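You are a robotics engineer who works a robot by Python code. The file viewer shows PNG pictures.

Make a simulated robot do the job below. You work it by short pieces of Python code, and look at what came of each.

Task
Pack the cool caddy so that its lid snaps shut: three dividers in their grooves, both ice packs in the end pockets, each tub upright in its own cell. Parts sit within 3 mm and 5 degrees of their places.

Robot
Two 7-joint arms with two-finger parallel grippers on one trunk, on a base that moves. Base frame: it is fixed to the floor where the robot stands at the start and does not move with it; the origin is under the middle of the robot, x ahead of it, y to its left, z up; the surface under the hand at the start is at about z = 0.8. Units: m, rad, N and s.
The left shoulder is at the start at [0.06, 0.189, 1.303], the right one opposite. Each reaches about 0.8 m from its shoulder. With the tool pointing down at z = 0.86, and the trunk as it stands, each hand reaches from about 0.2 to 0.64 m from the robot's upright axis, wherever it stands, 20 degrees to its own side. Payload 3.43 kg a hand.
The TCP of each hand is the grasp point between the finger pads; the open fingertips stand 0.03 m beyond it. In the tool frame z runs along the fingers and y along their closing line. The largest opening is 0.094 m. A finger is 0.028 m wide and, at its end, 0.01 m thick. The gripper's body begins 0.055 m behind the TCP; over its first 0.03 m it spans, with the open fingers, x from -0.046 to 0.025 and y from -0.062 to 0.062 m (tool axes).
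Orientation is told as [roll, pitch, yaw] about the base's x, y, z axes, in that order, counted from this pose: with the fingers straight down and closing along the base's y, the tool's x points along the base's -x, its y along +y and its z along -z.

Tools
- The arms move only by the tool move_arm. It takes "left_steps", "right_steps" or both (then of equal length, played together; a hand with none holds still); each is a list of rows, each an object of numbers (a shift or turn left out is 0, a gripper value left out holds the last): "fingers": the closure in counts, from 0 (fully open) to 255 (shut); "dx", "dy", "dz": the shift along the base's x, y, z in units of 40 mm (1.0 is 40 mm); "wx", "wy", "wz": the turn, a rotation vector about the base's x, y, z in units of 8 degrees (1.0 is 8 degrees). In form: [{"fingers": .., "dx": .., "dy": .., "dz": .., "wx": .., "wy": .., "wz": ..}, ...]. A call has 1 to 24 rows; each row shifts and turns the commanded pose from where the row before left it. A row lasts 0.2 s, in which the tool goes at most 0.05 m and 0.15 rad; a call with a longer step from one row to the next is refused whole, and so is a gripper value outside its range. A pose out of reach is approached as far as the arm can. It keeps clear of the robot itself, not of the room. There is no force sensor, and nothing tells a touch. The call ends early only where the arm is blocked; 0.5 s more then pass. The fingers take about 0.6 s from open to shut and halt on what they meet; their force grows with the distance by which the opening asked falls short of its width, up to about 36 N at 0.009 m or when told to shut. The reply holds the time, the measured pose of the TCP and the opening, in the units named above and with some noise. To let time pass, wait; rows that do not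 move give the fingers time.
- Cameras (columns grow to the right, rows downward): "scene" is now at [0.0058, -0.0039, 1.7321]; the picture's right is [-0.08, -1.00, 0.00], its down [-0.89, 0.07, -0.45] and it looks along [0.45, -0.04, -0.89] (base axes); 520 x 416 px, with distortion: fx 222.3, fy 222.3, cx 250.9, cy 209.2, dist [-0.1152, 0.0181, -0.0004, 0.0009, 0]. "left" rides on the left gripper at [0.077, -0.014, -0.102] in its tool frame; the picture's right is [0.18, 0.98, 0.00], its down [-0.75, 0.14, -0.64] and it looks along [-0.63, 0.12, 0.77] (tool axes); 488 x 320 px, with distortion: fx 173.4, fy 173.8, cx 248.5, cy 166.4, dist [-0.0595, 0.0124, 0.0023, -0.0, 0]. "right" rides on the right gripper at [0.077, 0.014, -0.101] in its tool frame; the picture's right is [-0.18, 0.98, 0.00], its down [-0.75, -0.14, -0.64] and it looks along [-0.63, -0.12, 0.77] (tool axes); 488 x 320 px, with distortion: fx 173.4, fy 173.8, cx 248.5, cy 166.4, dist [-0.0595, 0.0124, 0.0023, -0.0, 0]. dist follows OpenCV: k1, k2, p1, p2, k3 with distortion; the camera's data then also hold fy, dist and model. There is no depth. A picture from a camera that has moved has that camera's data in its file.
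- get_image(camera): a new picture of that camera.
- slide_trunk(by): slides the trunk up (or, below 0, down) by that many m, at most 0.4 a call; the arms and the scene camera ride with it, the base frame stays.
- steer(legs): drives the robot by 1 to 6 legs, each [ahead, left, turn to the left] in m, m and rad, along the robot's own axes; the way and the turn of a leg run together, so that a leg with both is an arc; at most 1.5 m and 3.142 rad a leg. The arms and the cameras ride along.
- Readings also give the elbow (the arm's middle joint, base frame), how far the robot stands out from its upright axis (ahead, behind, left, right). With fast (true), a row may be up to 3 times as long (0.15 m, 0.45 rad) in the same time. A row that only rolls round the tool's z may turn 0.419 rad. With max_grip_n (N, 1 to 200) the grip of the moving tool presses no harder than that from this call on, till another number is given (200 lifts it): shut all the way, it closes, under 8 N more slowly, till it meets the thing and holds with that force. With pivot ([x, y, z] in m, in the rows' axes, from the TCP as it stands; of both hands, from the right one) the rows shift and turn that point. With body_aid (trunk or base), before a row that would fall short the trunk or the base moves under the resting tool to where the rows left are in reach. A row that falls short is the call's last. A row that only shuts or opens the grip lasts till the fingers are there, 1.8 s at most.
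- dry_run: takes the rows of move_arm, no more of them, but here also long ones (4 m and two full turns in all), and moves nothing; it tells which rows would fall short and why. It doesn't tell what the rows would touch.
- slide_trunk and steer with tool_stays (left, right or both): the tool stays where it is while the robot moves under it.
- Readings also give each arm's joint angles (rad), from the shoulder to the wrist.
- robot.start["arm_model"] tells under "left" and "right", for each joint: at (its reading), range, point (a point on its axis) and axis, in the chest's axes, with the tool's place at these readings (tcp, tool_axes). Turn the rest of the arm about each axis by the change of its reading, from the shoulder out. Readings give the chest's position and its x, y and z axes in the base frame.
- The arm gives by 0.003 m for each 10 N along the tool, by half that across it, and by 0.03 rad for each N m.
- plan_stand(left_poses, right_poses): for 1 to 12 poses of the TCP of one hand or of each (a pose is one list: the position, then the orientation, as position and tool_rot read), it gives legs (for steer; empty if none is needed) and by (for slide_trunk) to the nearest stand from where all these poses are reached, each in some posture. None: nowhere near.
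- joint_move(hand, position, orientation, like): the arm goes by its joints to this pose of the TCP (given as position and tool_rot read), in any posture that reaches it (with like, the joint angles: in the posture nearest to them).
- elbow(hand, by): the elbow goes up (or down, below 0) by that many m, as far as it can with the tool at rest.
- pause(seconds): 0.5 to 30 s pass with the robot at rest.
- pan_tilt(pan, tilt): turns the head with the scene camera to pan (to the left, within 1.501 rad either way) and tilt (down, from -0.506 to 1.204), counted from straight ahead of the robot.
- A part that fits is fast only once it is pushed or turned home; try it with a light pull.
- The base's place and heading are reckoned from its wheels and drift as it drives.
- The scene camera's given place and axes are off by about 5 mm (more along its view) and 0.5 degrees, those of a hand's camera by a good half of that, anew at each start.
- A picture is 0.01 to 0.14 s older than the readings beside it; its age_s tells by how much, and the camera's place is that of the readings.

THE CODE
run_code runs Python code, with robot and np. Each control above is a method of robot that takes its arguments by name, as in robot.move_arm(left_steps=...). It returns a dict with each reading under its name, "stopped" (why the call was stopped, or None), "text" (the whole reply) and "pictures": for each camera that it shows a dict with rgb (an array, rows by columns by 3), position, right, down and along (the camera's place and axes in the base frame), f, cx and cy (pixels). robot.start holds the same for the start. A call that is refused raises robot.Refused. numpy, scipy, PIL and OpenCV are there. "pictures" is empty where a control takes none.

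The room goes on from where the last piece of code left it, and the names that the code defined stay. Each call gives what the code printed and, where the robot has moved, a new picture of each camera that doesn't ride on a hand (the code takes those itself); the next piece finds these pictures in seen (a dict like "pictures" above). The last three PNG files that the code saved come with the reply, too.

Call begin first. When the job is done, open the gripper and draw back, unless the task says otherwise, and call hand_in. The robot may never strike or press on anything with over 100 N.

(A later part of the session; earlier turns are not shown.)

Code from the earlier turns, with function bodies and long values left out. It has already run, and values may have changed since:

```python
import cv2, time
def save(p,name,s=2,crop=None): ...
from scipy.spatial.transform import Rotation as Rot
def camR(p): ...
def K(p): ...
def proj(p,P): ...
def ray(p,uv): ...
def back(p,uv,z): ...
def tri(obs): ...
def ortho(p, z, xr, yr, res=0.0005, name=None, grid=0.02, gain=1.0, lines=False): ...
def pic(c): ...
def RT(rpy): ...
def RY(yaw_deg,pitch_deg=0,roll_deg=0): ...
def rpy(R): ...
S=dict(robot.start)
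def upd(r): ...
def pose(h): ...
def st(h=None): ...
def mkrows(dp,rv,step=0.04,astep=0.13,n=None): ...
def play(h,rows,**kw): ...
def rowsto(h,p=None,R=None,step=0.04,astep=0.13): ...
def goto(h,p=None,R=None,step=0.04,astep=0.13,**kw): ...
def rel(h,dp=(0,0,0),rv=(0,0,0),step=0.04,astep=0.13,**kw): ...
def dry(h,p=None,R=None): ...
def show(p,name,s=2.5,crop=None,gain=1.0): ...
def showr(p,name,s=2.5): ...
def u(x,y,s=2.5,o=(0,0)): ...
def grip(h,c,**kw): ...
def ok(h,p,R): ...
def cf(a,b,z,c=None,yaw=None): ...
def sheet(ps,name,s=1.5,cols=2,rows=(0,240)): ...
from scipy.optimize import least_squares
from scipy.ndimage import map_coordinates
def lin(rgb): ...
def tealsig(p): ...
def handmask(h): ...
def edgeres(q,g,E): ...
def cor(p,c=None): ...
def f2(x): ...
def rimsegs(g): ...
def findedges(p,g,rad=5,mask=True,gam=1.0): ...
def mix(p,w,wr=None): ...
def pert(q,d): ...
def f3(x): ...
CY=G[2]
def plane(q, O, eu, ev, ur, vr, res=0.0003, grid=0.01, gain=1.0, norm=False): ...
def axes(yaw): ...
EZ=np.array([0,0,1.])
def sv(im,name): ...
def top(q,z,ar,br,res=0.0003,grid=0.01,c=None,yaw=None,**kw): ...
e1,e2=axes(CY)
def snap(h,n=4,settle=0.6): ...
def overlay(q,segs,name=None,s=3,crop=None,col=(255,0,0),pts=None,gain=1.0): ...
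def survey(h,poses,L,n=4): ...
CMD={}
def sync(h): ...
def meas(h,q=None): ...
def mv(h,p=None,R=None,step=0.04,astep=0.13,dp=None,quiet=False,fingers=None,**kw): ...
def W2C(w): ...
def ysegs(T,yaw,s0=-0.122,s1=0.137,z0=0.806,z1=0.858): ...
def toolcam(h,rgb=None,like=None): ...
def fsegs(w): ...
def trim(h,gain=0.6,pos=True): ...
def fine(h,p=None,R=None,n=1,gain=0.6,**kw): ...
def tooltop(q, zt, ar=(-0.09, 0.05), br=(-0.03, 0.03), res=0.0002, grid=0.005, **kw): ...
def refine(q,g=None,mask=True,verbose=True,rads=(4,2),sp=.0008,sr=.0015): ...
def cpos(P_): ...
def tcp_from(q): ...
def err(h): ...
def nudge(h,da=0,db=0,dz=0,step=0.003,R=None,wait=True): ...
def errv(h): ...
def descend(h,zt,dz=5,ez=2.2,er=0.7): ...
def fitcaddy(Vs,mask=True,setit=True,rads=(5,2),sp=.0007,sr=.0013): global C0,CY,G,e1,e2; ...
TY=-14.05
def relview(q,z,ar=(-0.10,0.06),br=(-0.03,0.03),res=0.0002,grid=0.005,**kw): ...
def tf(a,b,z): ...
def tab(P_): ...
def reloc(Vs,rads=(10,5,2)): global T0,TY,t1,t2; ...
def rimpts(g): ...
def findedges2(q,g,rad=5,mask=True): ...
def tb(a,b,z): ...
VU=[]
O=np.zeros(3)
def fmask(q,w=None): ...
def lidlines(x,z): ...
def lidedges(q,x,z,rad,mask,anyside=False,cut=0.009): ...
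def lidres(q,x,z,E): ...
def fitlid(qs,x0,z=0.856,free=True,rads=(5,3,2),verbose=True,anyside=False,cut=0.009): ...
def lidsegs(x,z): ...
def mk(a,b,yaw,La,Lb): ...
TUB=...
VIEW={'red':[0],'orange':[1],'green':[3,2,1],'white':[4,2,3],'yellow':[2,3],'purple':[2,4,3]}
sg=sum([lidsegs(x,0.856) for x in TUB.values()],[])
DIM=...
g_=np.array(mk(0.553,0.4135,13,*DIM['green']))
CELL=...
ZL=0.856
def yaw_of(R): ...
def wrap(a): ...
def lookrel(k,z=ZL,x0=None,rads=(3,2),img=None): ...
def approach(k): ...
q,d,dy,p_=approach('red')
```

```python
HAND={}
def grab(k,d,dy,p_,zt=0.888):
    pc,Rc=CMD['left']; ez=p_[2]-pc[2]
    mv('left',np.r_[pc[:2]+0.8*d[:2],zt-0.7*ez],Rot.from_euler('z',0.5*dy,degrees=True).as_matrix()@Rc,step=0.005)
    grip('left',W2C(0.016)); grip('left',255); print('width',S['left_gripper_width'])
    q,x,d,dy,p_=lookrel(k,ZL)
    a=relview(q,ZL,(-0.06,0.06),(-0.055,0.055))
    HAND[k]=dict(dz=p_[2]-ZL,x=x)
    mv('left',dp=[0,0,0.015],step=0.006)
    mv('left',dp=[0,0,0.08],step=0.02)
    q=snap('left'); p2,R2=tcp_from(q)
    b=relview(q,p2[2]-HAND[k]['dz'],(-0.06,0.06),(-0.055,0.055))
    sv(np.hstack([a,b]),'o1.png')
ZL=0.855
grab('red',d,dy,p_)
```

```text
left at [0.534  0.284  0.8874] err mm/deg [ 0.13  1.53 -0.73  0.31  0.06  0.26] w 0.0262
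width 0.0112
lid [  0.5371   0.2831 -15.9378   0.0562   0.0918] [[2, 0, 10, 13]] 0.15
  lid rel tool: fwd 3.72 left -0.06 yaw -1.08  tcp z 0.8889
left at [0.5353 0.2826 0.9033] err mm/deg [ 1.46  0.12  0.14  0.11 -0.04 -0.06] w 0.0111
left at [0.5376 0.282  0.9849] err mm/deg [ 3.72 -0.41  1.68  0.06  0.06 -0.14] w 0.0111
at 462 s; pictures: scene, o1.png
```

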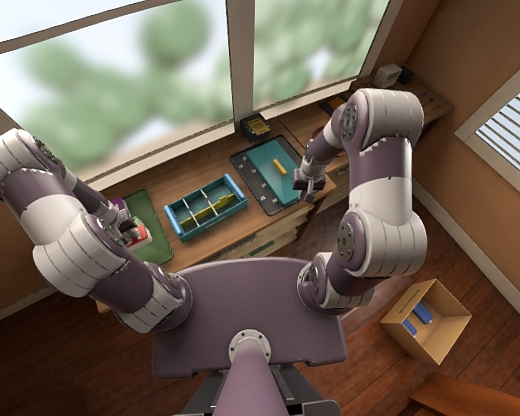

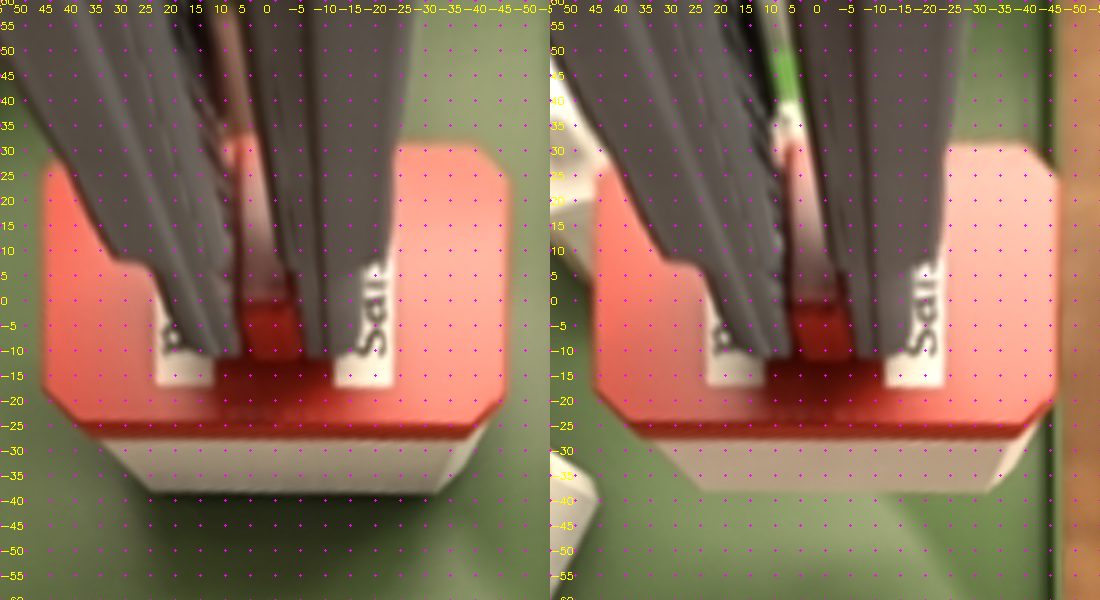

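```python
def carry(k,sg,fwd,left,yaw=0,dz=0.033):
    HAND[k].update(fwd=fwd/1000,left=left/1000,yaw=yaw,dz=dz,sg=sg)
    Y=CY+90*sg-yaw; a,b=axes(Y); c=cf(*CELL[k],0)-a*fwd/1000-b*left/1000
    mv('left',c+EZ*0.985,RY(Y),step=0.025,astep=0.11)
    trim('left',0.6,pos=False)
    mv('left',c+EZ*0.965,RY(Y),step=0.01)
def check(k,name='o1.png'):
    H=HAND[k]; q=snap('left'); q=refine(q,mask=fmask(q)|tubmask(q,k),rads=(4,2),sp=.001)
    p_,R_=tcp_from(q); f_=-R_[:,0]; l_=R_[:,1]; dn=R_[:,2]
    cb=p_+f_*H['fwd']+l_*H['left']+dn*(H['dz']+0.05); cp=cpos(cb)
    dy=wrap(yaw_of(R_)+H['yaw']-CY-90*H['sg']); off=(np.array(CELL[k])-cp[:2])*1000
    print('  bottom centre',cp,'need da,db',np.round(off,2),'yaw off %.2f'%dy,'tilt',np.round(np.degrees([dn@e1,dn@e2]),2))
    ca,cb_=CELL[k]; La,Lb=DIM[k]
    sg=lidsegs([*cf(ca,cb_,0)[:2],CY+90,La+0.0035,Lb+0.0035],0.857)
    sg2=[(a,b,(0,0,255)) for a,b in lidsegs([*cb[:2],yaw_of(R_)+H['yaw'],La,Lb],cb[2])+lidsegs([*(cb-dn*0.05)[:2],yaw_of(R_)+H['yaw'],La,Lb],cb[2]+0.05)]
    overlay(q,sg+sg2,name,4,(120,0,400,220),col=(255,0,255))
    return off,dy,q
def tubmask(q,k):
    H=HAND[k]; qt=toolcam('left',like=q); La,Lb=DIM[k]
    pts=np.array([[-(H['fwd']+sa*La/2),H['left']+sb*Lb/2,H['dz']+z] for sa in(-1,1) for sb in(-1,1) for z in(0,0.05)])
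    m=np.zeros((320,488),np.uint8); cv2.fillConvexPoly(m,cv2.convexHull(np.round(proj(qt,pts)).astype(np.int32)),1)
    return cv2.dilate(m,np.ones((11,11)))>0
carry('red',1,2.6,0.0,0,0.0325)
off,dy,q=check('red')
```

```text
left at [0.556  0.0876 0.9839] err mm/deg [ 1.93  1.94 -1.14 -0.03  0.02 -0.03] w 0.0111
  trim [ 2.13  1.81 -1.23] [-0.02  0.02 -0.06]
left at [0.5553 0.0883 0.9648] err mm/deg [ 1.19  2.58 -0.16 -0.01  0.04 -0.07] w 0.0111
refine [ 8 21  0  0  0  0 10] [-0.29 -0.79 -0.26 -0.04  0.03  0.66] 0.09
  bottom centre [0.0274 0.1018 0.8823] need da,db [-0.4 -1.9] yaw off -0.07 tilt [-0.03 -0.02]
at 467 s; pictures: scene, o1.png
```

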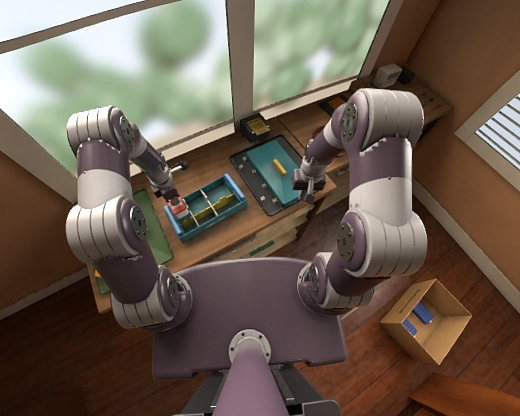

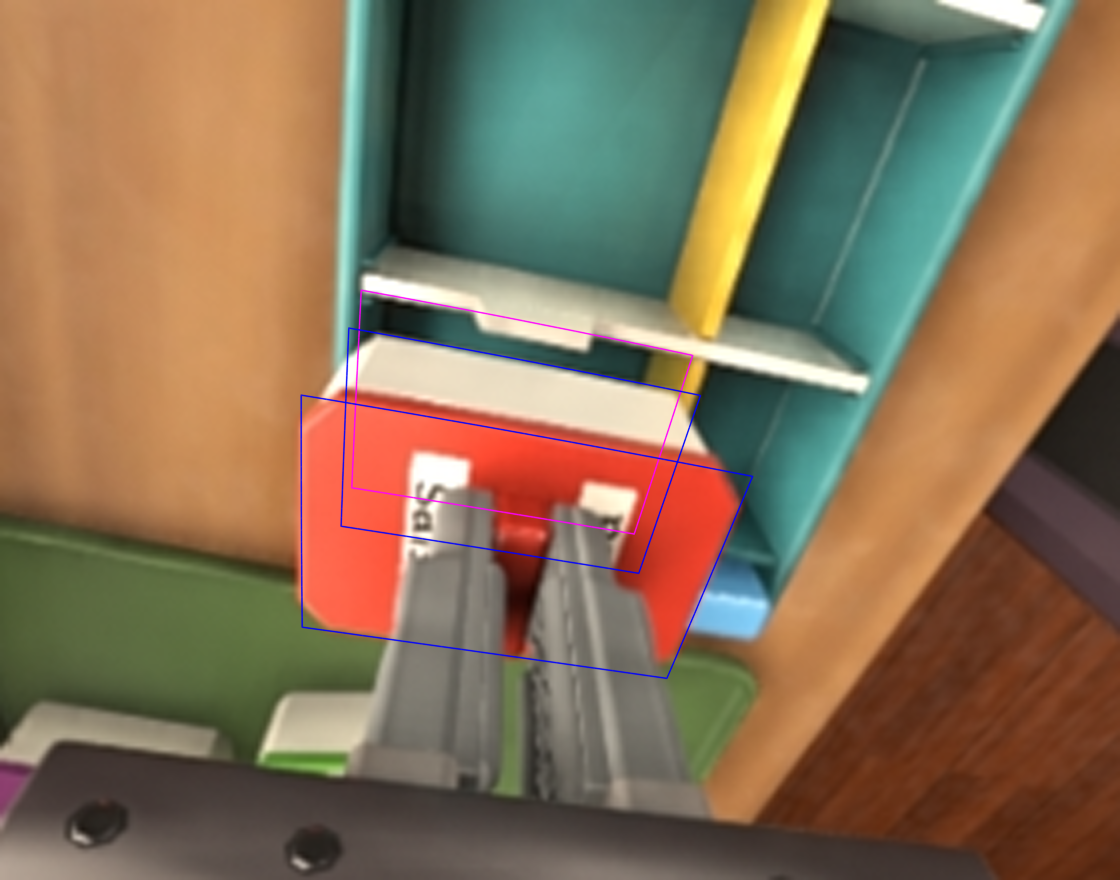

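```python
def fix(off,dy,dz,g=0.9):
    R=Rot.from_euler('z',-dy,degrees=True).as_matrix()@CMD['left'][1] if abs(dy)>0.25 else None
    nudge('left',da=g*off[0],db=g*off[1],dz=dz,R=R,step=0.004)
fix(off,dy,-3)
descend('left',0.946,6,ez=3.0)
off,dy,q=check('red')
```

```text
pos [0.0266 0.0964 0.9618] err a,b,z [-0.01  0.77 -0.2 ] rot about a,b,z [-0.04  0.04 -0.17] w 0.0111
  pos [0.0272 0.0983 0.9562] err a,b,z [0.55 2.75 0.18] rot about a,b,z [ 0.01 -0.01 -0.17] w 0.0111
  pos [0.0266 0.0973 0.9481] err a,b,z [-0.01  1.7  -1.93] rot about a,b,z [ 0.03 -0.01 -0.08] w 0.0111
  pos [0.0262 0.0975 0.9451] err a,b,z [-0.44  1.91 -0.89] rot about a,b,z [ 0.   -0.01 -0.09] w 0.0111
refine [ 7 21  0  0  0  0  7] [-0.34 -1.05 -0.12 -0.15  0.1   0.47] 0.08
  bottom centre [0.026  0.099  0.8626] need da,db [1.  0.9] yaw off -0.07 tilt [ 0.   -0.01]
at 473 s; pictures: scene, o1.png
```

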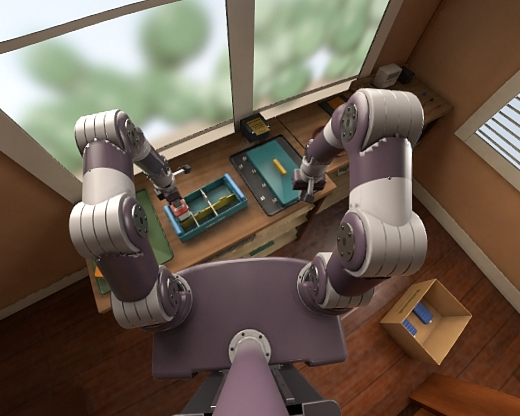

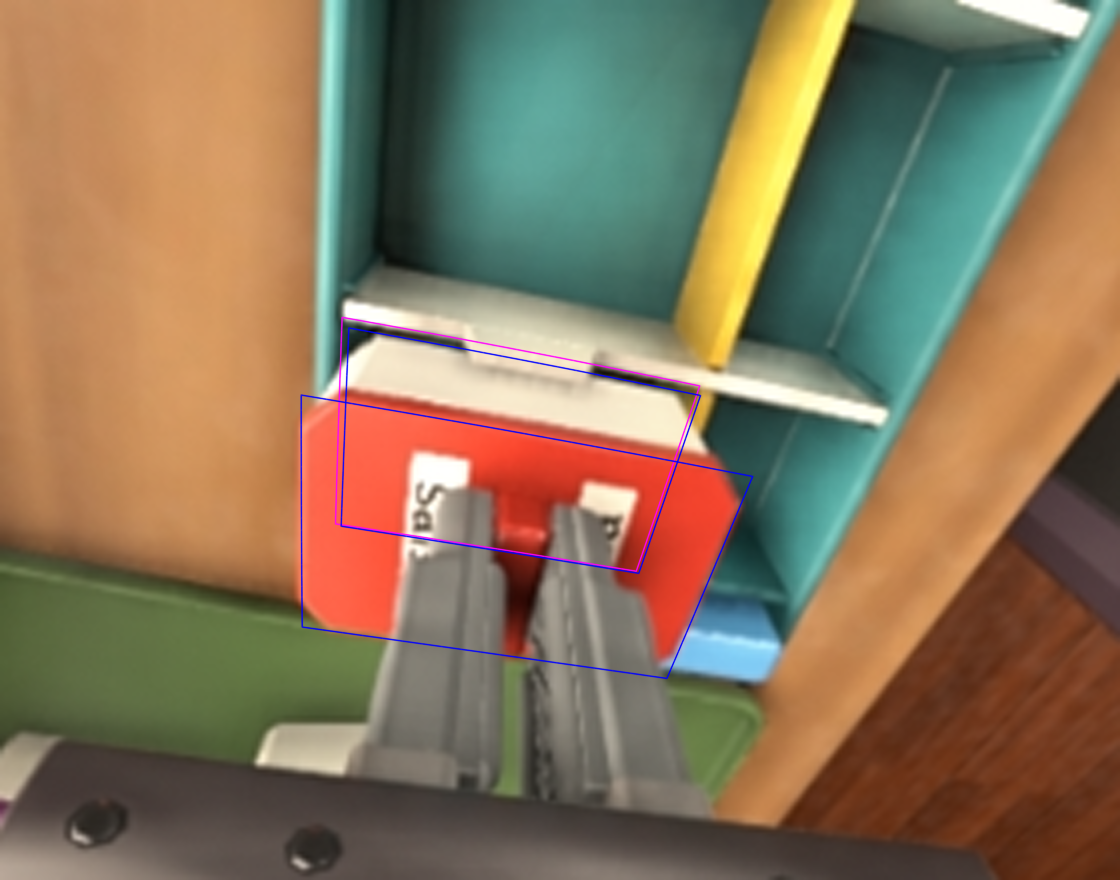

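```python
def sink(k,off,dy):
    fix(off,dy,-2)
    if not descend('left',0.930,4,ez=3.0): return False
    off,dy,q=check(k,'o2.png')
    if not descend('left',0.895,8,ez=3.2): return False
    descend('left',0.880,2,ez=2.5,er=1.0); return True
r=sink('red',off,dy); print(r)
off,dy,q=check('red')
```

```text
pos [0.0279 0.0978 0.9431] err a,b,z [ 0.31  1.39 -0.89] rot about a,b,z [-0.    0.05 -0.12] w 0.0111
  pos [0.0286 0.0973 0.9391] err a,b,z [ 1.08  0.86 -0.88] rot about a,b,z [ 0.03  0.08 -0.12] w 0.0111
  pos [0.0286 0.0972 0.9356] err a,b,z [ 1.03  0.78 -0.45] rot about a,b,z [ 0.03  0.04 -0.06] w 0.0111
  pos [0.0274 0.098  0.9326] err a,b,z [-0.18  1.61  0.65] rot about a,b,z [ 0.01  0.07 -0.08] w 0.0111
  pos [0.0281 0.0979 0.9298] err a,b,z [ 0.54  1.5  -0.18] rot about a,b,z [ 0.01  0.03 -0.11] w 0.0111
refine [ 8 21  0  0  0  0  7] [-1.04 -0.53 -0.48 -0.09  0.21  0.51] 0.09
  bottom centre [0.0271 0.0998 0.8467] need da,db [-0.1  0.1] yaw off -0.08 tilt [-0.04  0.01]
  pos [0.0271 0.0975 0.9232] err a,b,z [-0.39  1.12  1.18] rot about a,b,z [ 0.01  0.05 -0.02] w 0.0111
  pos [0.0283 0.097  0.9119] err a,b,z [ 0.74  0.6  -2.05] rot about a,b,z [ 0.    0.04 -0.04] w 0.0111
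  pos [0.0285 0.098  0.9061] err a,b,z [0.94 1.64 0.05] rot about a,b,z [ 0.05  0.05 -0.05] w 0.0111
  pos [0.0284 0.0985 0.8962] err a,b,z [ 0.91  2.12 -1.84] rot about a,b,z [-0.03  0.03  0.  ] w 0.0111
  pos [0.0283 0.0987 0.8942] err a,b,z [ 0.75  2.27 -0.76] rot about a,b,z [ 0.   -0.01 -0.14] w 0.0111
  pos [0.0284 0.0971 0.8912] err a,b,z [ 0.86  0.73 -1.79] rot about a,b,z [ 0.02  0.02 -0.05] w 0.0111
  pos [0.0279 0.0979 0.8891] err a,b,z [ 0.4   1.46 -1.9 ] rot about a,b,z [-0.01  0.01 -0.06] w 0.0111
  pos [0.0277 0.0966 0.8886] err a,b,z [ 0.17  0.22 -0.43] rot about a,b,z [-0.08  0.01 -0.05] w 0.0111
  pos [0.0278 0.0971 0.8884] err a,b,z [0.22 0.7  1.42] rot about a,b,z [ 0.11 -0.03 -0.07] w 0.0111
  pos [0.0278 0.0971 0.8884] err a,b,z [0.22 0.67 3.43] rot about a,b,z [ 0.12 -0.04 -0.07] w 0.0111
contact
True
refine [16 20  0  0  0  0  7] [-0.42 -0.25  0.56  0.42  0.14 -0.37] 0.11
  bottom centre [0.0275 0.0995 0.8065] need da,db [-0.5  0.4] yaw off -0.09 tilt [0.03 0.14]
at 493 s; pictures: scene, o2.png, o1.png
```

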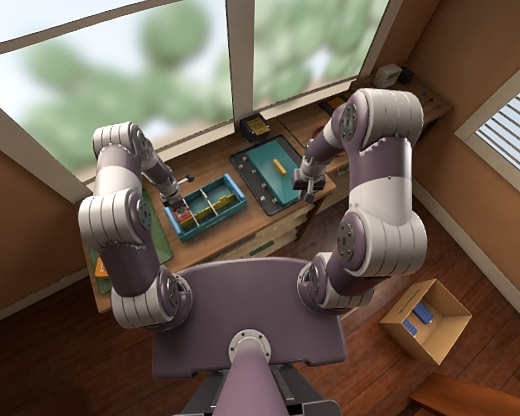

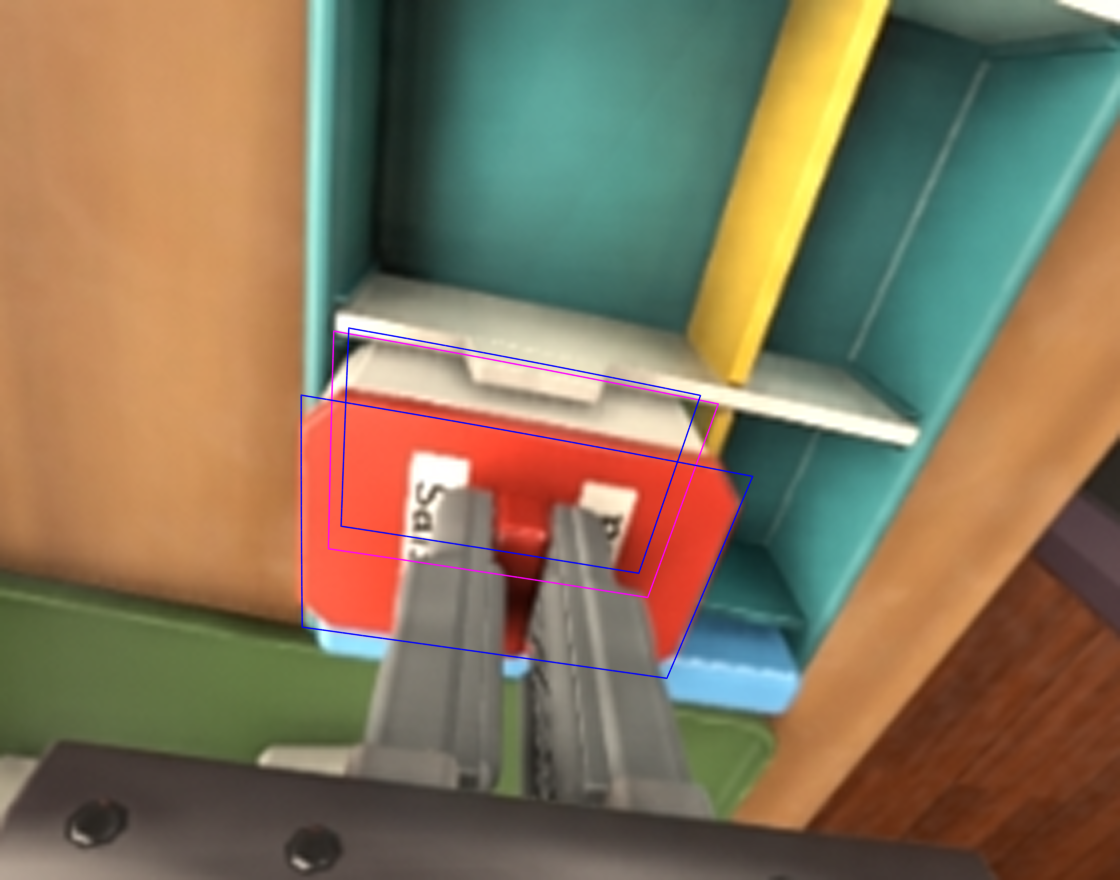

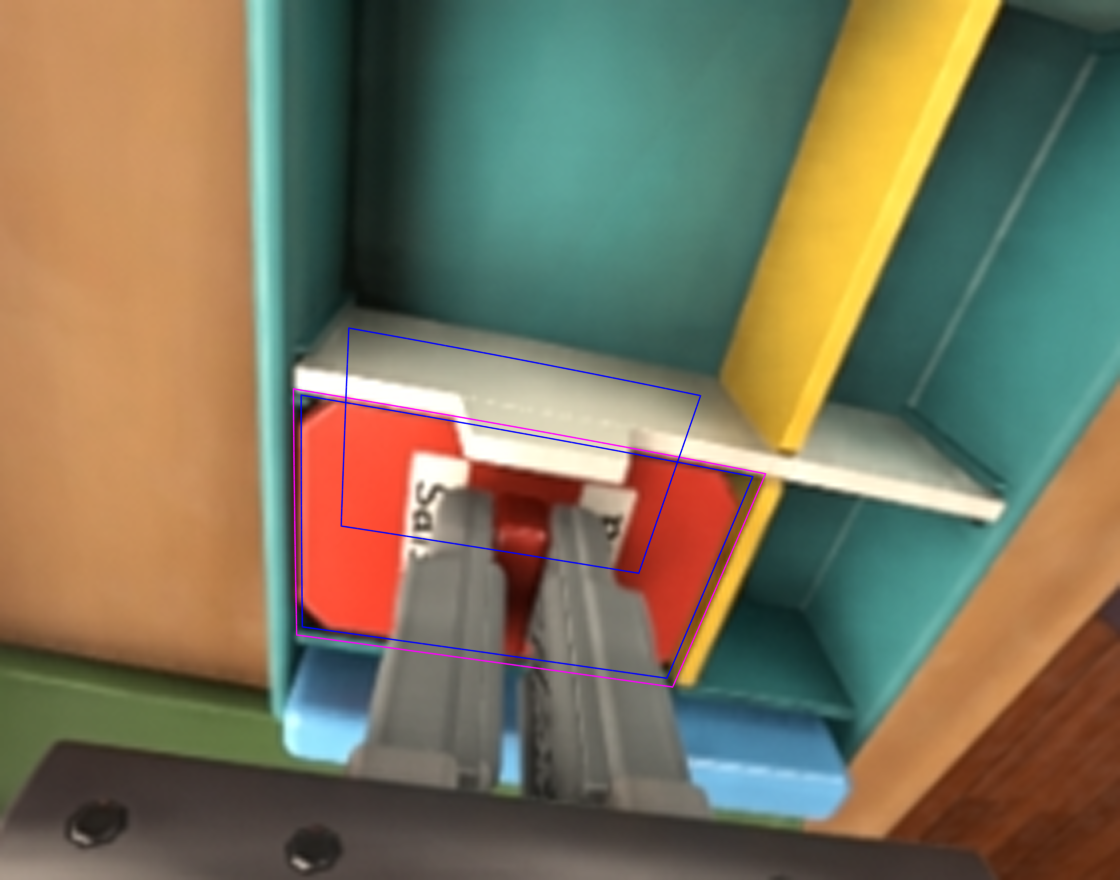

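```python
def release(dz=3.2):
    nudge('left',dz=dz); grip('left',W2C(0.019))
    mv('left',dp=[0,0,0.03],step=0.012,quiet=True); mv('left',dp=[0,0,0.06],quiet=True)
release()
q,d,dy,p_=approach('orange')
```

```text
pos [0.0278 0.0973 0.8885] err a,b,z [0.21 0.87 0.31] rot about a,b,z [ 0.   -0.03 -0.16] w 0.0111
left at [0.5692 0.4421 0.9809] err mm/deg [ 1.17  0.38  0.87 -0.05 -0.15  0.02] w 0.0261
left at [0.5697 0.4429 0.9251] err mm/deg [ 1.64  1.21  0.09 -0.08 -0.06  0.05] w 0.0261
lid [  0.5686   0.4429 -41.1521   0.0779   0.0918] [[7, 0, 14, 20]] 0.05
  lid rel tool: fwd -0.66 left -0.68 yaw 0.12  tcp z 0.9255
left at [0.5677 0.4436 0.8964] err mm/deg [ 0.55  2.01 -0.35  0.   -0.07 -0.09] w 0.0261
lid [  0.5675   0.4419 -41.3754   0.0779   0.0918] [[7, 0, 9, 20]] 0.04
  lid rel tool: fwd 1.07 left -1.35 yaw -0.09  tcp z 0.8966
at 504 s; pictures: scene, o1.png
```

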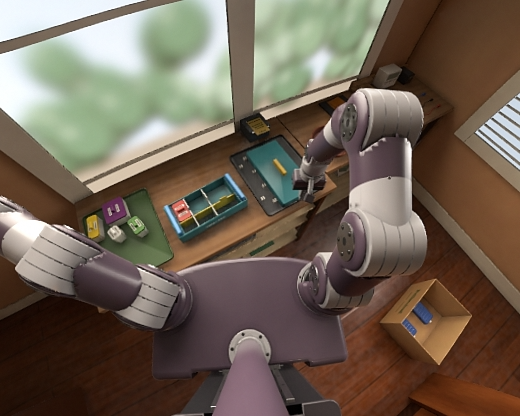

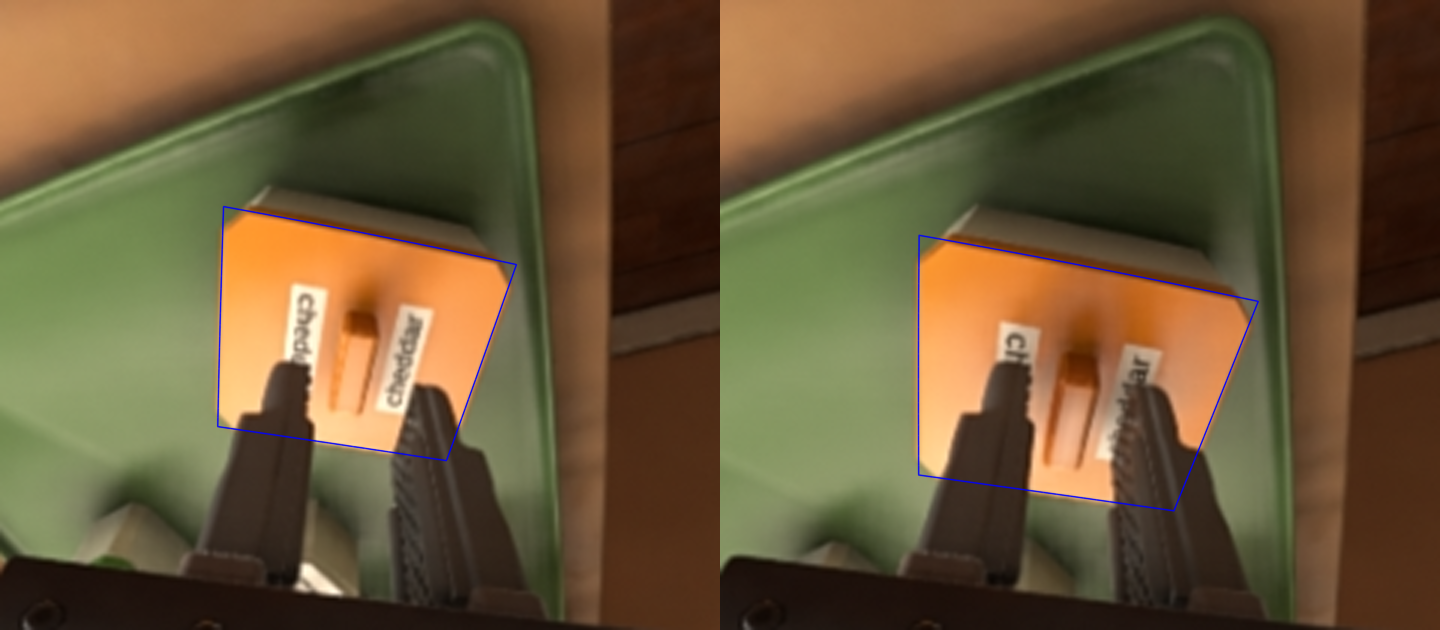

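```python
grab('orange',d,dy,p_)
```

```text
left at [0.5674 0.4413 0.8865] err mm/deg [ 0.38  1.05 -1.6  -0.01 -0.1   0.01] w 0.0261
width 0.0113
lid [  0.5674   0.4407 -41.7259   0.0779   0.0918] [[2, 0, 14, 21]] 0.14
  lid rel tool: fwd 0.74 left -0.40 yaw -0.40  tcp z 0.8866
left at [0.5696 0.4411 0.901 ] err mm/deg [ 2.59  0.86 -2.14 -0.18  0.1   0.01] w 0.0114
left at [0.5677 0.4415 0.9822] err mm/deg [ 0.61  1.26 -0.93 -0.11  0.04  0.06] w 0.0114
at 510 s; pictures: scene, o1.png
```

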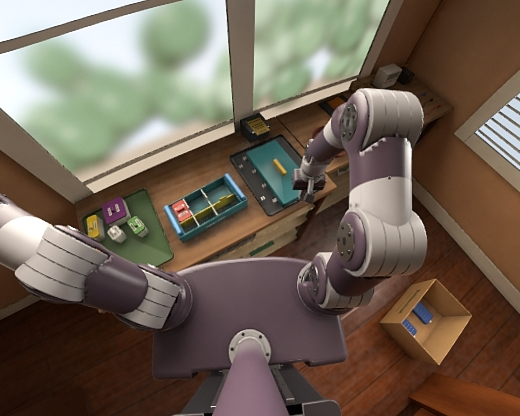

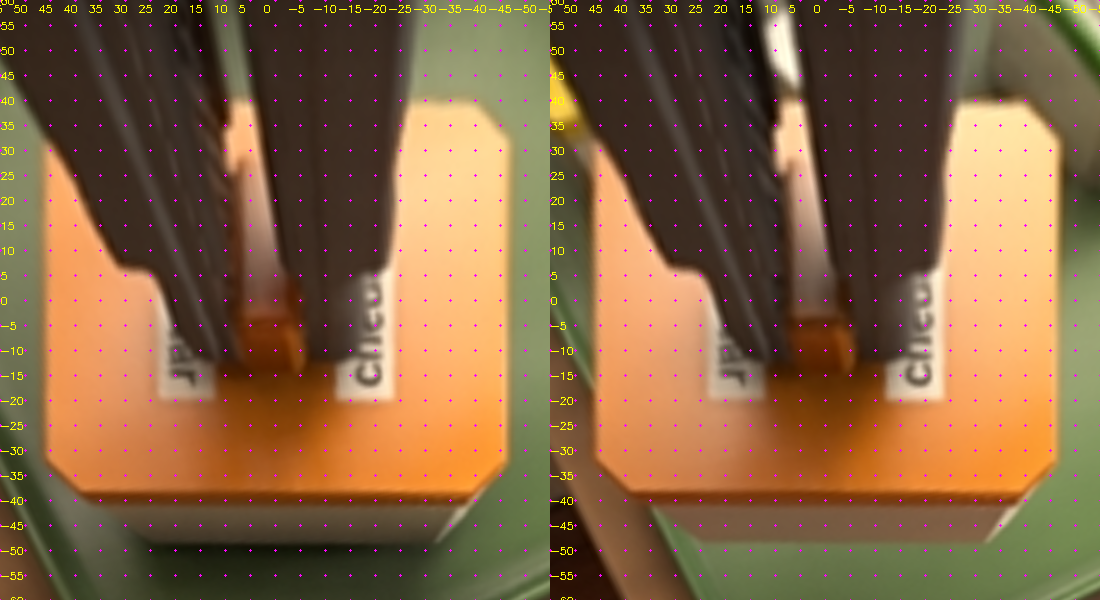

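```python
carry('orange',-1,0.3,-0.4,-0.1,0.031)
off,dy,q=check('orange','o2.png')
fix(off,dy,-3)
descend('left',0.945,6,ez=3.0)
off,dy,q=check('orange')
```

```text
left at [0.5404 0.0149 0.984 ] err mm/deg [-0.05 -0.29 -1.03  0.1   0.1   0.42] w 0.0114
  trim [-0.14 -0.32 -1.04] [0.11 0.1  0.42]
left at [0.5399 0.0166 0.9632] err mm/deg [-0.53  1.36 -1.78 -0.14 -0.19 -0.14] w 0.0114
refine [ 7 28  0  0  0  5  0 11] [-0.62 -0.74  0.08 -0.08  0.09 -0.55] 0.11
  bottom centre [0.0259 0.0254 0.8824] need da,db [ 1.1 -0.2] yaw off -0.17 tilt [ 0.13 -0.1 ]
  pos [0.0279 0.0269 0.9594] err a,b,z [-0.53  1.56 -2.64] rot about a,b,z [-0.11 -0.14 -0.1 ] w 0.0114
  pos [0.0283 0.0271 0.9537] err a,b,z [-0.09  1.82 -2.33] rot about a,b,z [-0.15 -0.12 -0.14] w 0.0114
  pos [0.0293 0.026  0.9485] err a,b,z [ 0.94  0.65 -1.48] rot about a,b,z [-0.11 -0.15 -0.12] w 0.0114
  pos [0.0288 0.0273 0.9424] err a,b,z [ 0.39  1.94 -2.64] rot about a,b,z [-0.17 -0.14 -0.14] w 0.0114
refine [ 7 25  0  0  0  6  0  7] [-0.61 -0.94  0.73  0.28  0.02  0.  ] 0.13
  bottom centre [0.0283 0.0257 0.8621] need da,db [-1.3 -0.5] yaw off -0.14 tilt [ 0.13 -0.15]
at 522 s; pictures: scene, o2.png, o1.png
```

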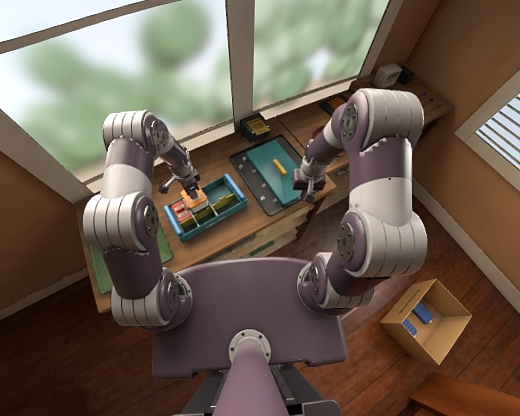

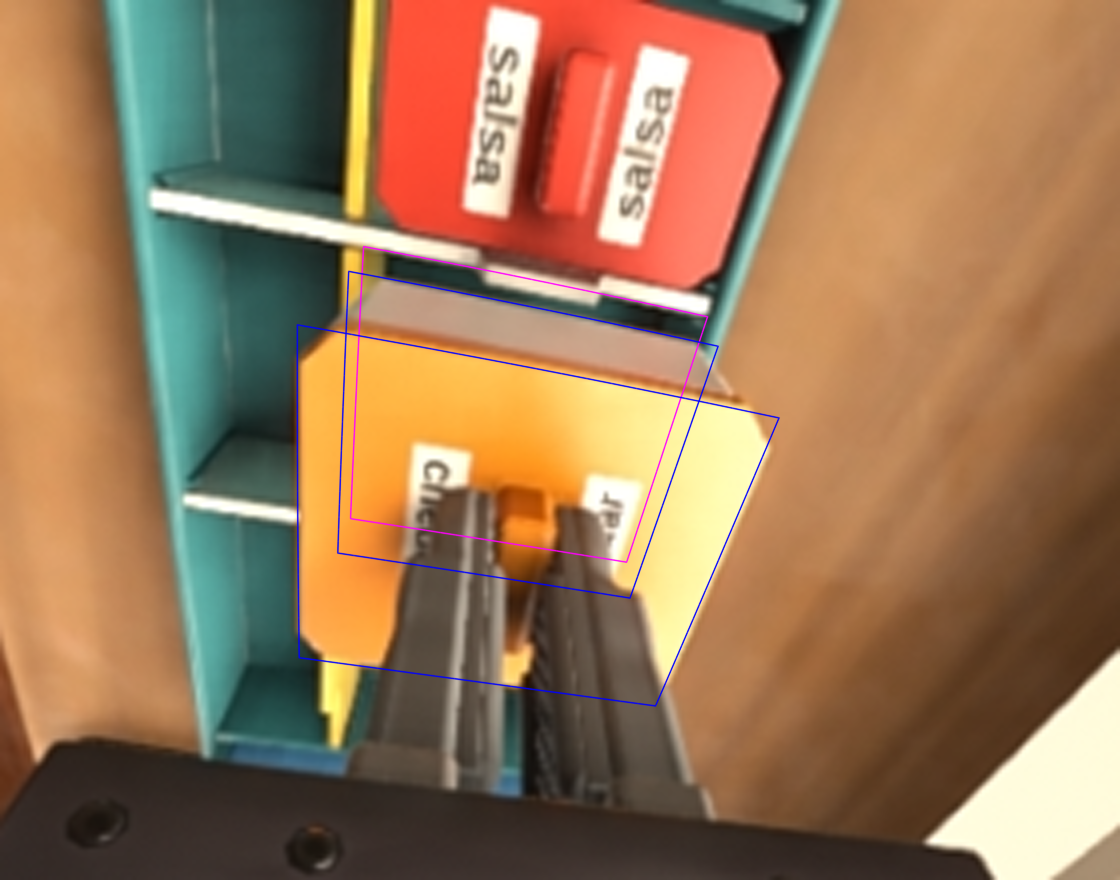

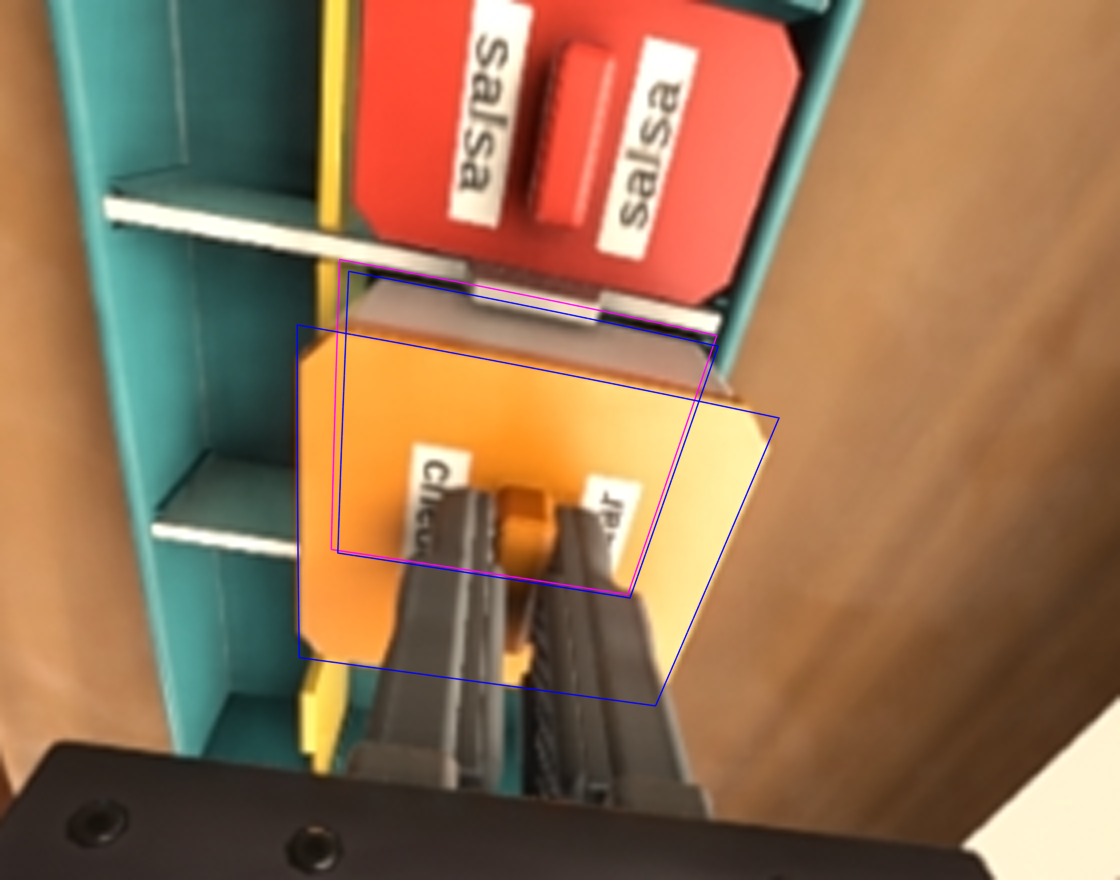

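```python
def sink(k,off,dy):
    fix(off,dy,-1)
    if not descend('left',0.930,4,ez=3.0): return False
    if not descend('left',0.895,8,ez=3.2): return False
    descend('left',0.878,2,ez=1.8,er=1.0); return True
r=sink('orange',off,dy); print(r)
off,dy,q=check('orange')
```

```text
pos [0.0282 0.0261 0.9433] err a,b,z [ 1.01  1.23 -0.67] rot about a,b,z [-0.14 -0.13 -0.15] w 0.0114
  pos [0.0288 0.0267 0.9387] err a,b,z [ 1.59  1.8  -1.3 ] rot about a,b,z [-0.12 -0.16 -0.18] w 0.0114
  pos [0.0279 0.0259 0.9352] err a,b,z [ 0.7   1.07 -0.83] rot about a,b,z [-0.15 -0.14 -0.1 ] w 0.0114
  pos [0.0285 0.0256 0.9319] err a,b,z [ 1.3   0.74 -0.09] rot about a,b,z [-0.14 -0.13 -0.12] w 0.0114
  pos [0.0272 0.0263 0.9295] err a,b,z [-0.03  1.47 -0.52] rot about a,b,z [-0.13 -0.12 -0.11] w 0.0114
  pos [0.0279 0.0271 0.9211] err a,b,z [ 0.7   2.23 -0.86] rot about a,b,z [-0.14 -0.09 -0.13] w 0.0114
  pos [0.0289 0.0265 0.9127] err a,b,z [ 1.66  1.63 -1.31] rot about a,b,z [-0.14 -0.1  -0.12] w 0.0114
  pos [0.0287 0.0268 0.905 ] err a,b,z [ 1.49  1.92 -1.03] rot about a,b,z [-0.14 -0.11 -0.1 ] w 0.0114
  pos [0.0265 0.0272 0.8974] err a,b,z [-0.77  2.31 -0.58] rot about a,b,z [-0.12 -0.13 -0.11] w 0.0114
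  pos [0.028  0.0267 0.8929] err a,b,z [ 0.74  1.81 -2.13] rot about a,b,z [-0.15 -0.14 -0.1 ] w 0.0114
  pos [0.0265 0.0258 0.891 ] err a,b,z [-0.69  0.93 -2.02] rot about a,b,z [-0.15 -0.11 -0.1 ] w 0.0114
  pos [0.0276 0.025  0.8878] err a,b,z [ 0.39  0.11 -3.15] rot about a,b,z [-0.16 -0.12 -0.08] w 0.0114
  pos [0.0276 0.0258 0.8865] err a,b,z [ 0.43  0.91 -2.46] rot about a,b,z [-0.11  0.01 -0.12] w 0.0114
  pos [0.0277 0.0258 0.8864] err a,b,z [ 0.43  0.9  -0.55] rot about a,b,z [-0.11 -0.02 -0.12] w 0.0114
  pos [0.0277 0.0258 0.8865] err a,b,z [0.47 0.9  1.46] rot about a,b,z [-0.11 -0.11 -0.12] w 0.0114
  pos [0.0282 0.0256 0.8867] err a,b,z [0.99 0.72 3.73] rot about a,b,z [-0.13 -0.12 -0.17] w 0.0114
contact
True
refine [14 17  0  0  0  7  0  7] [-0.38 -0.84  1.01  1.16 -0.46  0.3 ] 0.18
  bottom centre [0.0279 0.0244 0.8066] need da,db [-0.9  0.8] yaw off -0.15 tilt [ 0.12 -0.06]
at 543 s; pictures: scene, o1.png
```

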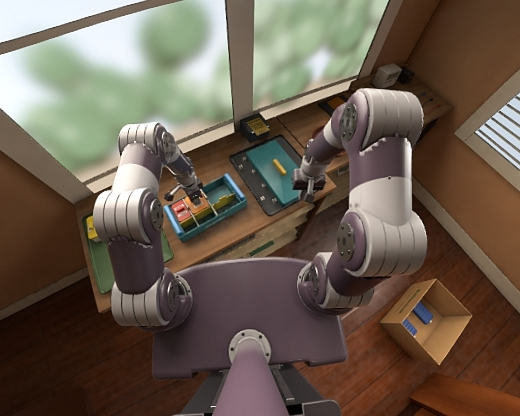

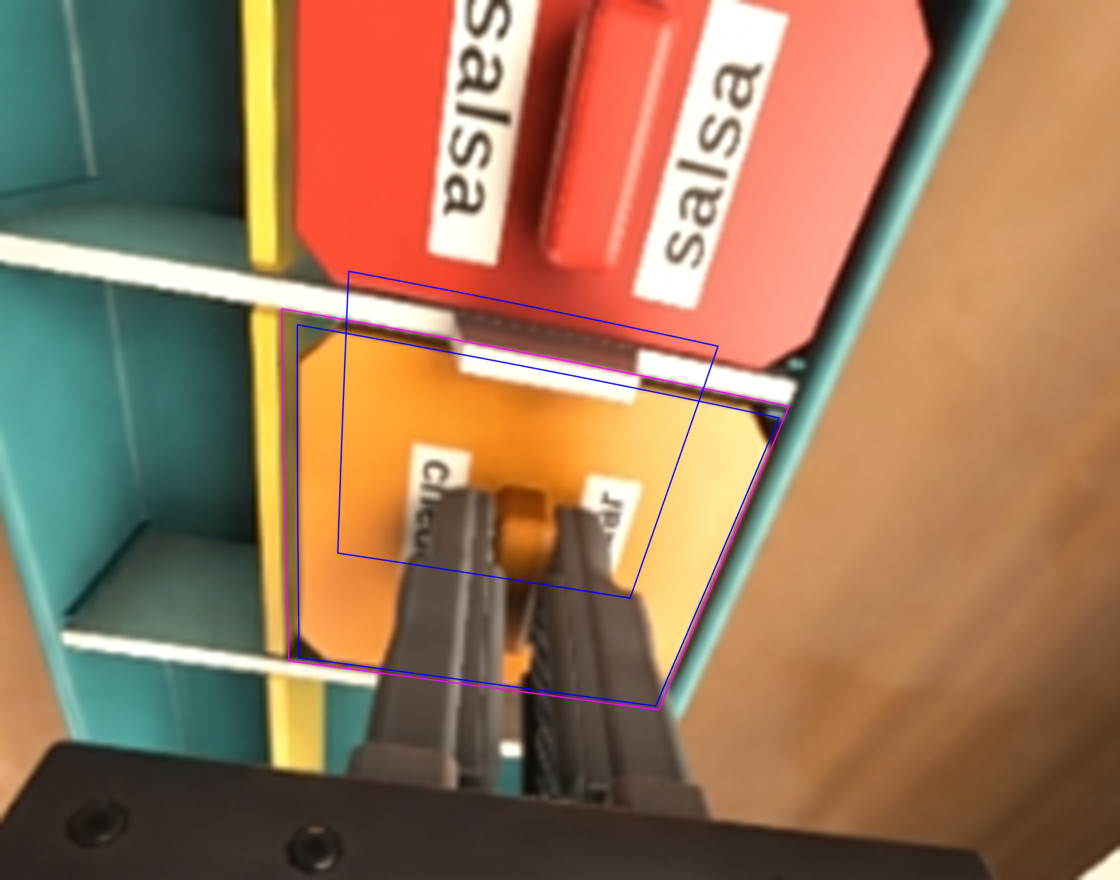

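```python
release(4.5)
trim('left',0.6)
mv('left',tb(0.58,0.42,0.985),RY(TY))
print(ok('left',np.r_[TUB['purple'][:2],0.98],RY(TUB['purple'][2])))
q,d,dy,p_=approach('purple')
```

```text
pos [0.0283 0.0257 0.8867] err a,b,z [ 1.13  0.8  -0.77] rot about a,b,z [-0.13 -0.11 -0.16] w 0.0114
  trim [ 0.67  4.85 -2.42] [-0.13 -0.06 -0.16]
left at [0.6675 0.2628 0.9855] err mm/deg [ 2.06 -1.86  0.55  0.12  0.19 -0.25] w 0.0196
(True, 'every row is in reach')
left at [0.7661 0.2988 0.979 ] err mm/deg [-1.63 -1.48 -1.03  0.08  0.21 -0.21] w 0.0268
left at [0.7678 0.2969 0.922 ] err mm/deg [ 0.04 -3.35 -2.96  0.15  0.3  -0.18] w 0.0268
lid [  0.7676   0.3013 -13.7832   0.1066   0.0918] [[9, 0, 18, 19]] 0.1
  lid rel tool: fwd -1.46 left 4.24 yaw 0.67  tcp z 0.9219
left at [0.768  0.3039 0.897 ] err mm/deg [ 0.6  -0.84 -1.8  -0.01  0.37 -0.25] w 0.0268
lid [  0.7666   0.3012 -14.065    0.1066   0.0918] [[9, 0, 14, 29]] 0.2
  lid rel tool: fwd -0.48 left -2.93 yaw -0.22  tcp z 0.8967
at 555 s; pictures: scene, o1.png
```

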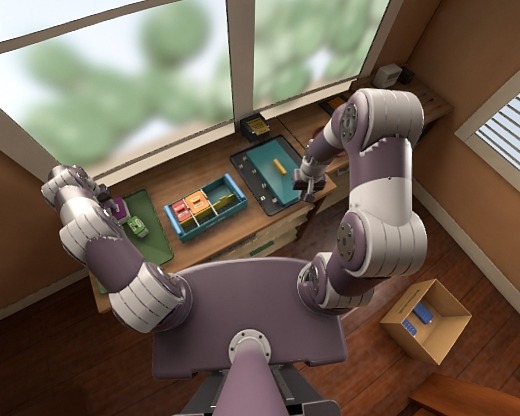

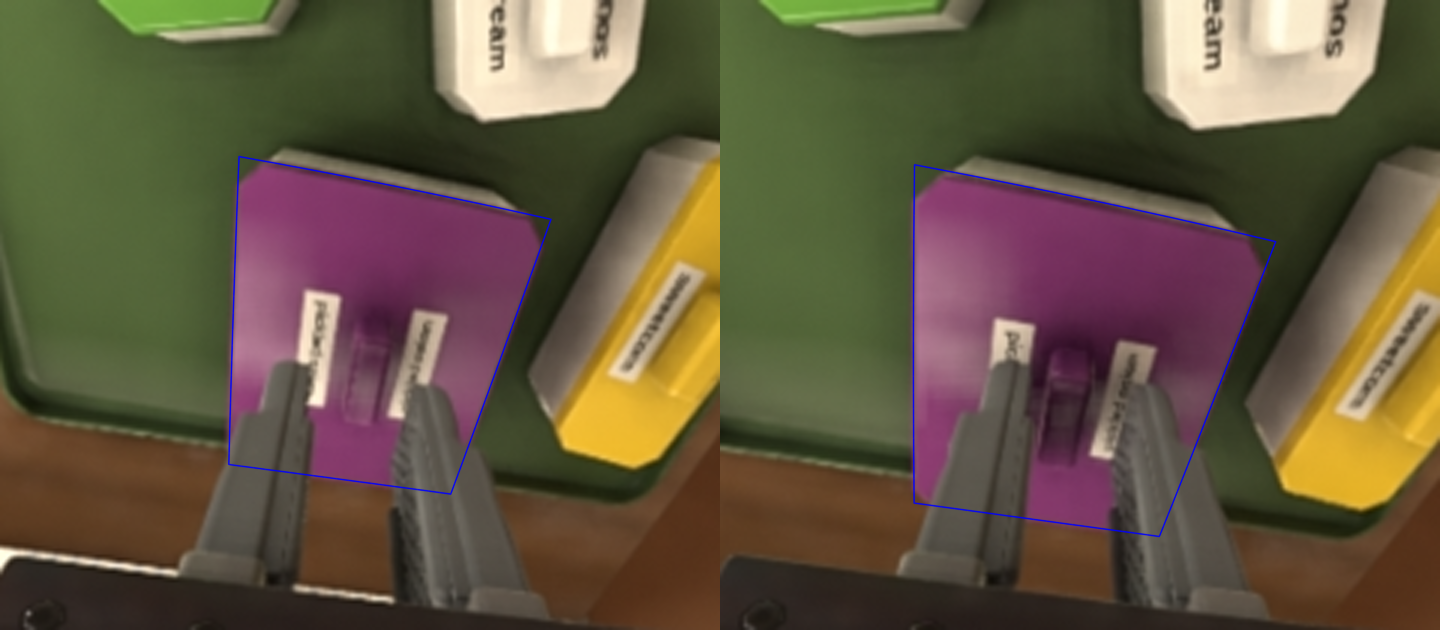

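```python
grab('purple',d,dy,p_)
```

```text
left at [0.7651 0.3011 0.8888] err mm/deg [-1.31 -1.37 -0.68  0.08  0.36 -0.18] w 0.0268
width 0.0117
lid [  0.768    0.2999 -14.8382   0.1066   0.0918] [[2, 0, 18, 30]] 0.3
  lid rel tool: fwd 2.96 left -0.55 yaw -0.89  tcp z 0.8882
left at [0.7663 0.3013 0.9039] err mm/deg [-0.16 -1.26 -0.6  -0.02 -0.   -0.19] w 0.0118
left at [0.7687 0.3014 0.9845] err mm/deg [ 2.3  -1.12  0.06 -0.05  0.06 -0.18] w 0.0118
at 560 s; pictures: scene, o1.png
```

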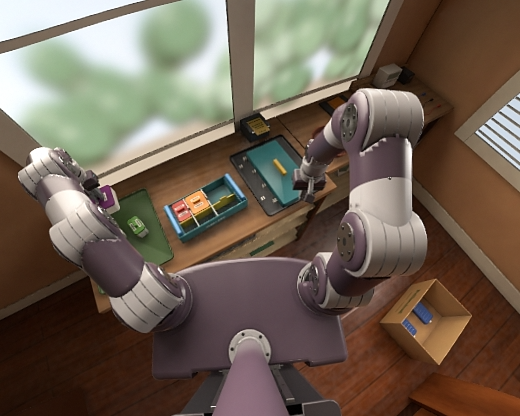

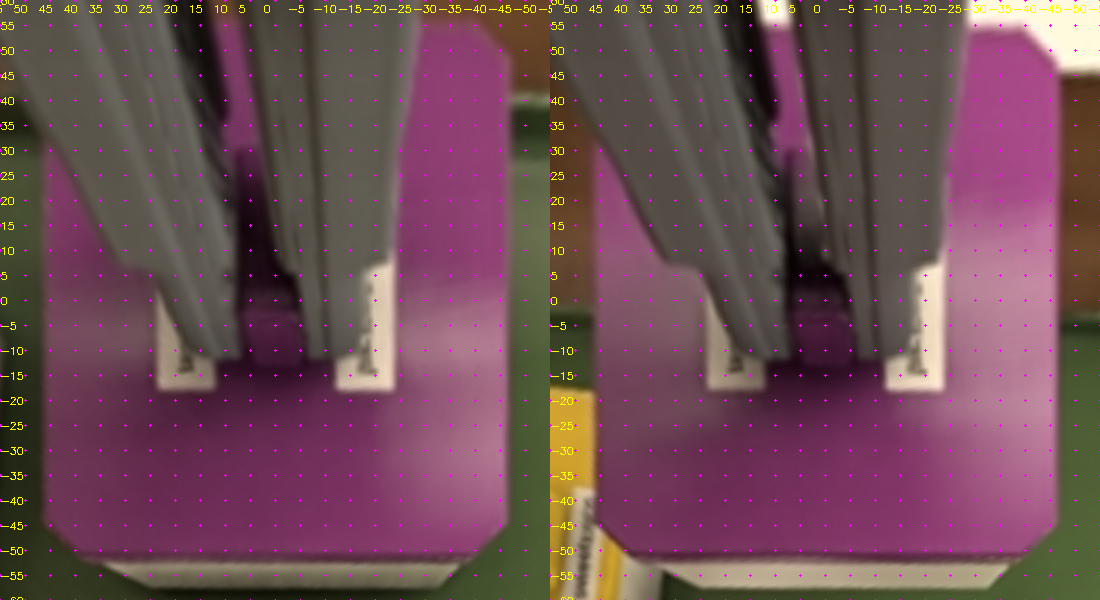

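```python
carry('purple',-1,2.0,-0.3,-0.15,0.032)
off,dy,q=check('purple','o2.png')
fix(off,dy,-2)
off,dy,q=check('purple','o2.png')
if np.abs(off).max()>0.9: fix(off,dy,-1,0.7)
descend('left',0.946,6,ez=3.0)
off,dy,q=check('purple')
```

```text
left at [ 0.5213 -0.0835  0.9841] err mm/deg [ 0.08 -2.46 -0.91  0.18  0.06  0.05] w 0.0118
  trim [ 0.18 -2.45 -0.97] [0.18 0.06 0.05]
left at [ 0.5215 -0.0831  0.9633] err mm/deg [ 0.3  -2.08 -1.73  0.22  0.11 -0.01] w 0.0118
refine [ 6 19  0  0  0 10] [-0.53 -0.47  0.06 -0.12  0.24  0.27] 0.06
  bottom centre [ 0.0269 -0.0768  0.8816] need da,db [0.1 2.2] yaw off 0.01 tilt [-0.16  0.18]
  pos [ 0.028  -0.0726  0.9609] err a,b,z [ 0.62 -1.97 -2.08] rot about a,b,z [0.21 0.17 0.01] w 0.0118
refine [ 6 19  0  0  0  7] [-1.09 -0.33 -0.18 -0.05  0.37  0.33] 0.07
  bottom centre [ 0.0264 -0.075   0.8787] need da,db [0.6 0.4] yaw off 0.03 tilt [-0.19  0.13]
  pos [ 0.0286 -0.0723  0.9554] err a,b,z [ 1.19 -1.68 -1.56] rot about a,b,z [0.17 0.1  0.03] w 0.0118
  pos [ 0.0276 -0.0734  0.9507] err a,b,z [ 0.23 -2.81 -0.3 ] rot about a,b,z [ 0.17  0.06 -0.01] w 0.0118
  pos [ 0.0275 -0.0733  0.9457] err a,b,z [ 0.14 -2.69 -0.3 ] rot about a,b,z [0.16 0.08 0.02] w 0.0118
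refine [ 6 19  0  0  0  7] [-0.91 -0.62 -0.7  -0.07  0.28  0.48] 0.07
  bottom centre [ 0.0262 -0.0759  0.863 ] need da,db [0.8 1.3] yaw off 0.05 tilt [-0.17  0.15]
at 574 s; pictures: scene, o2.png, o1.png
```

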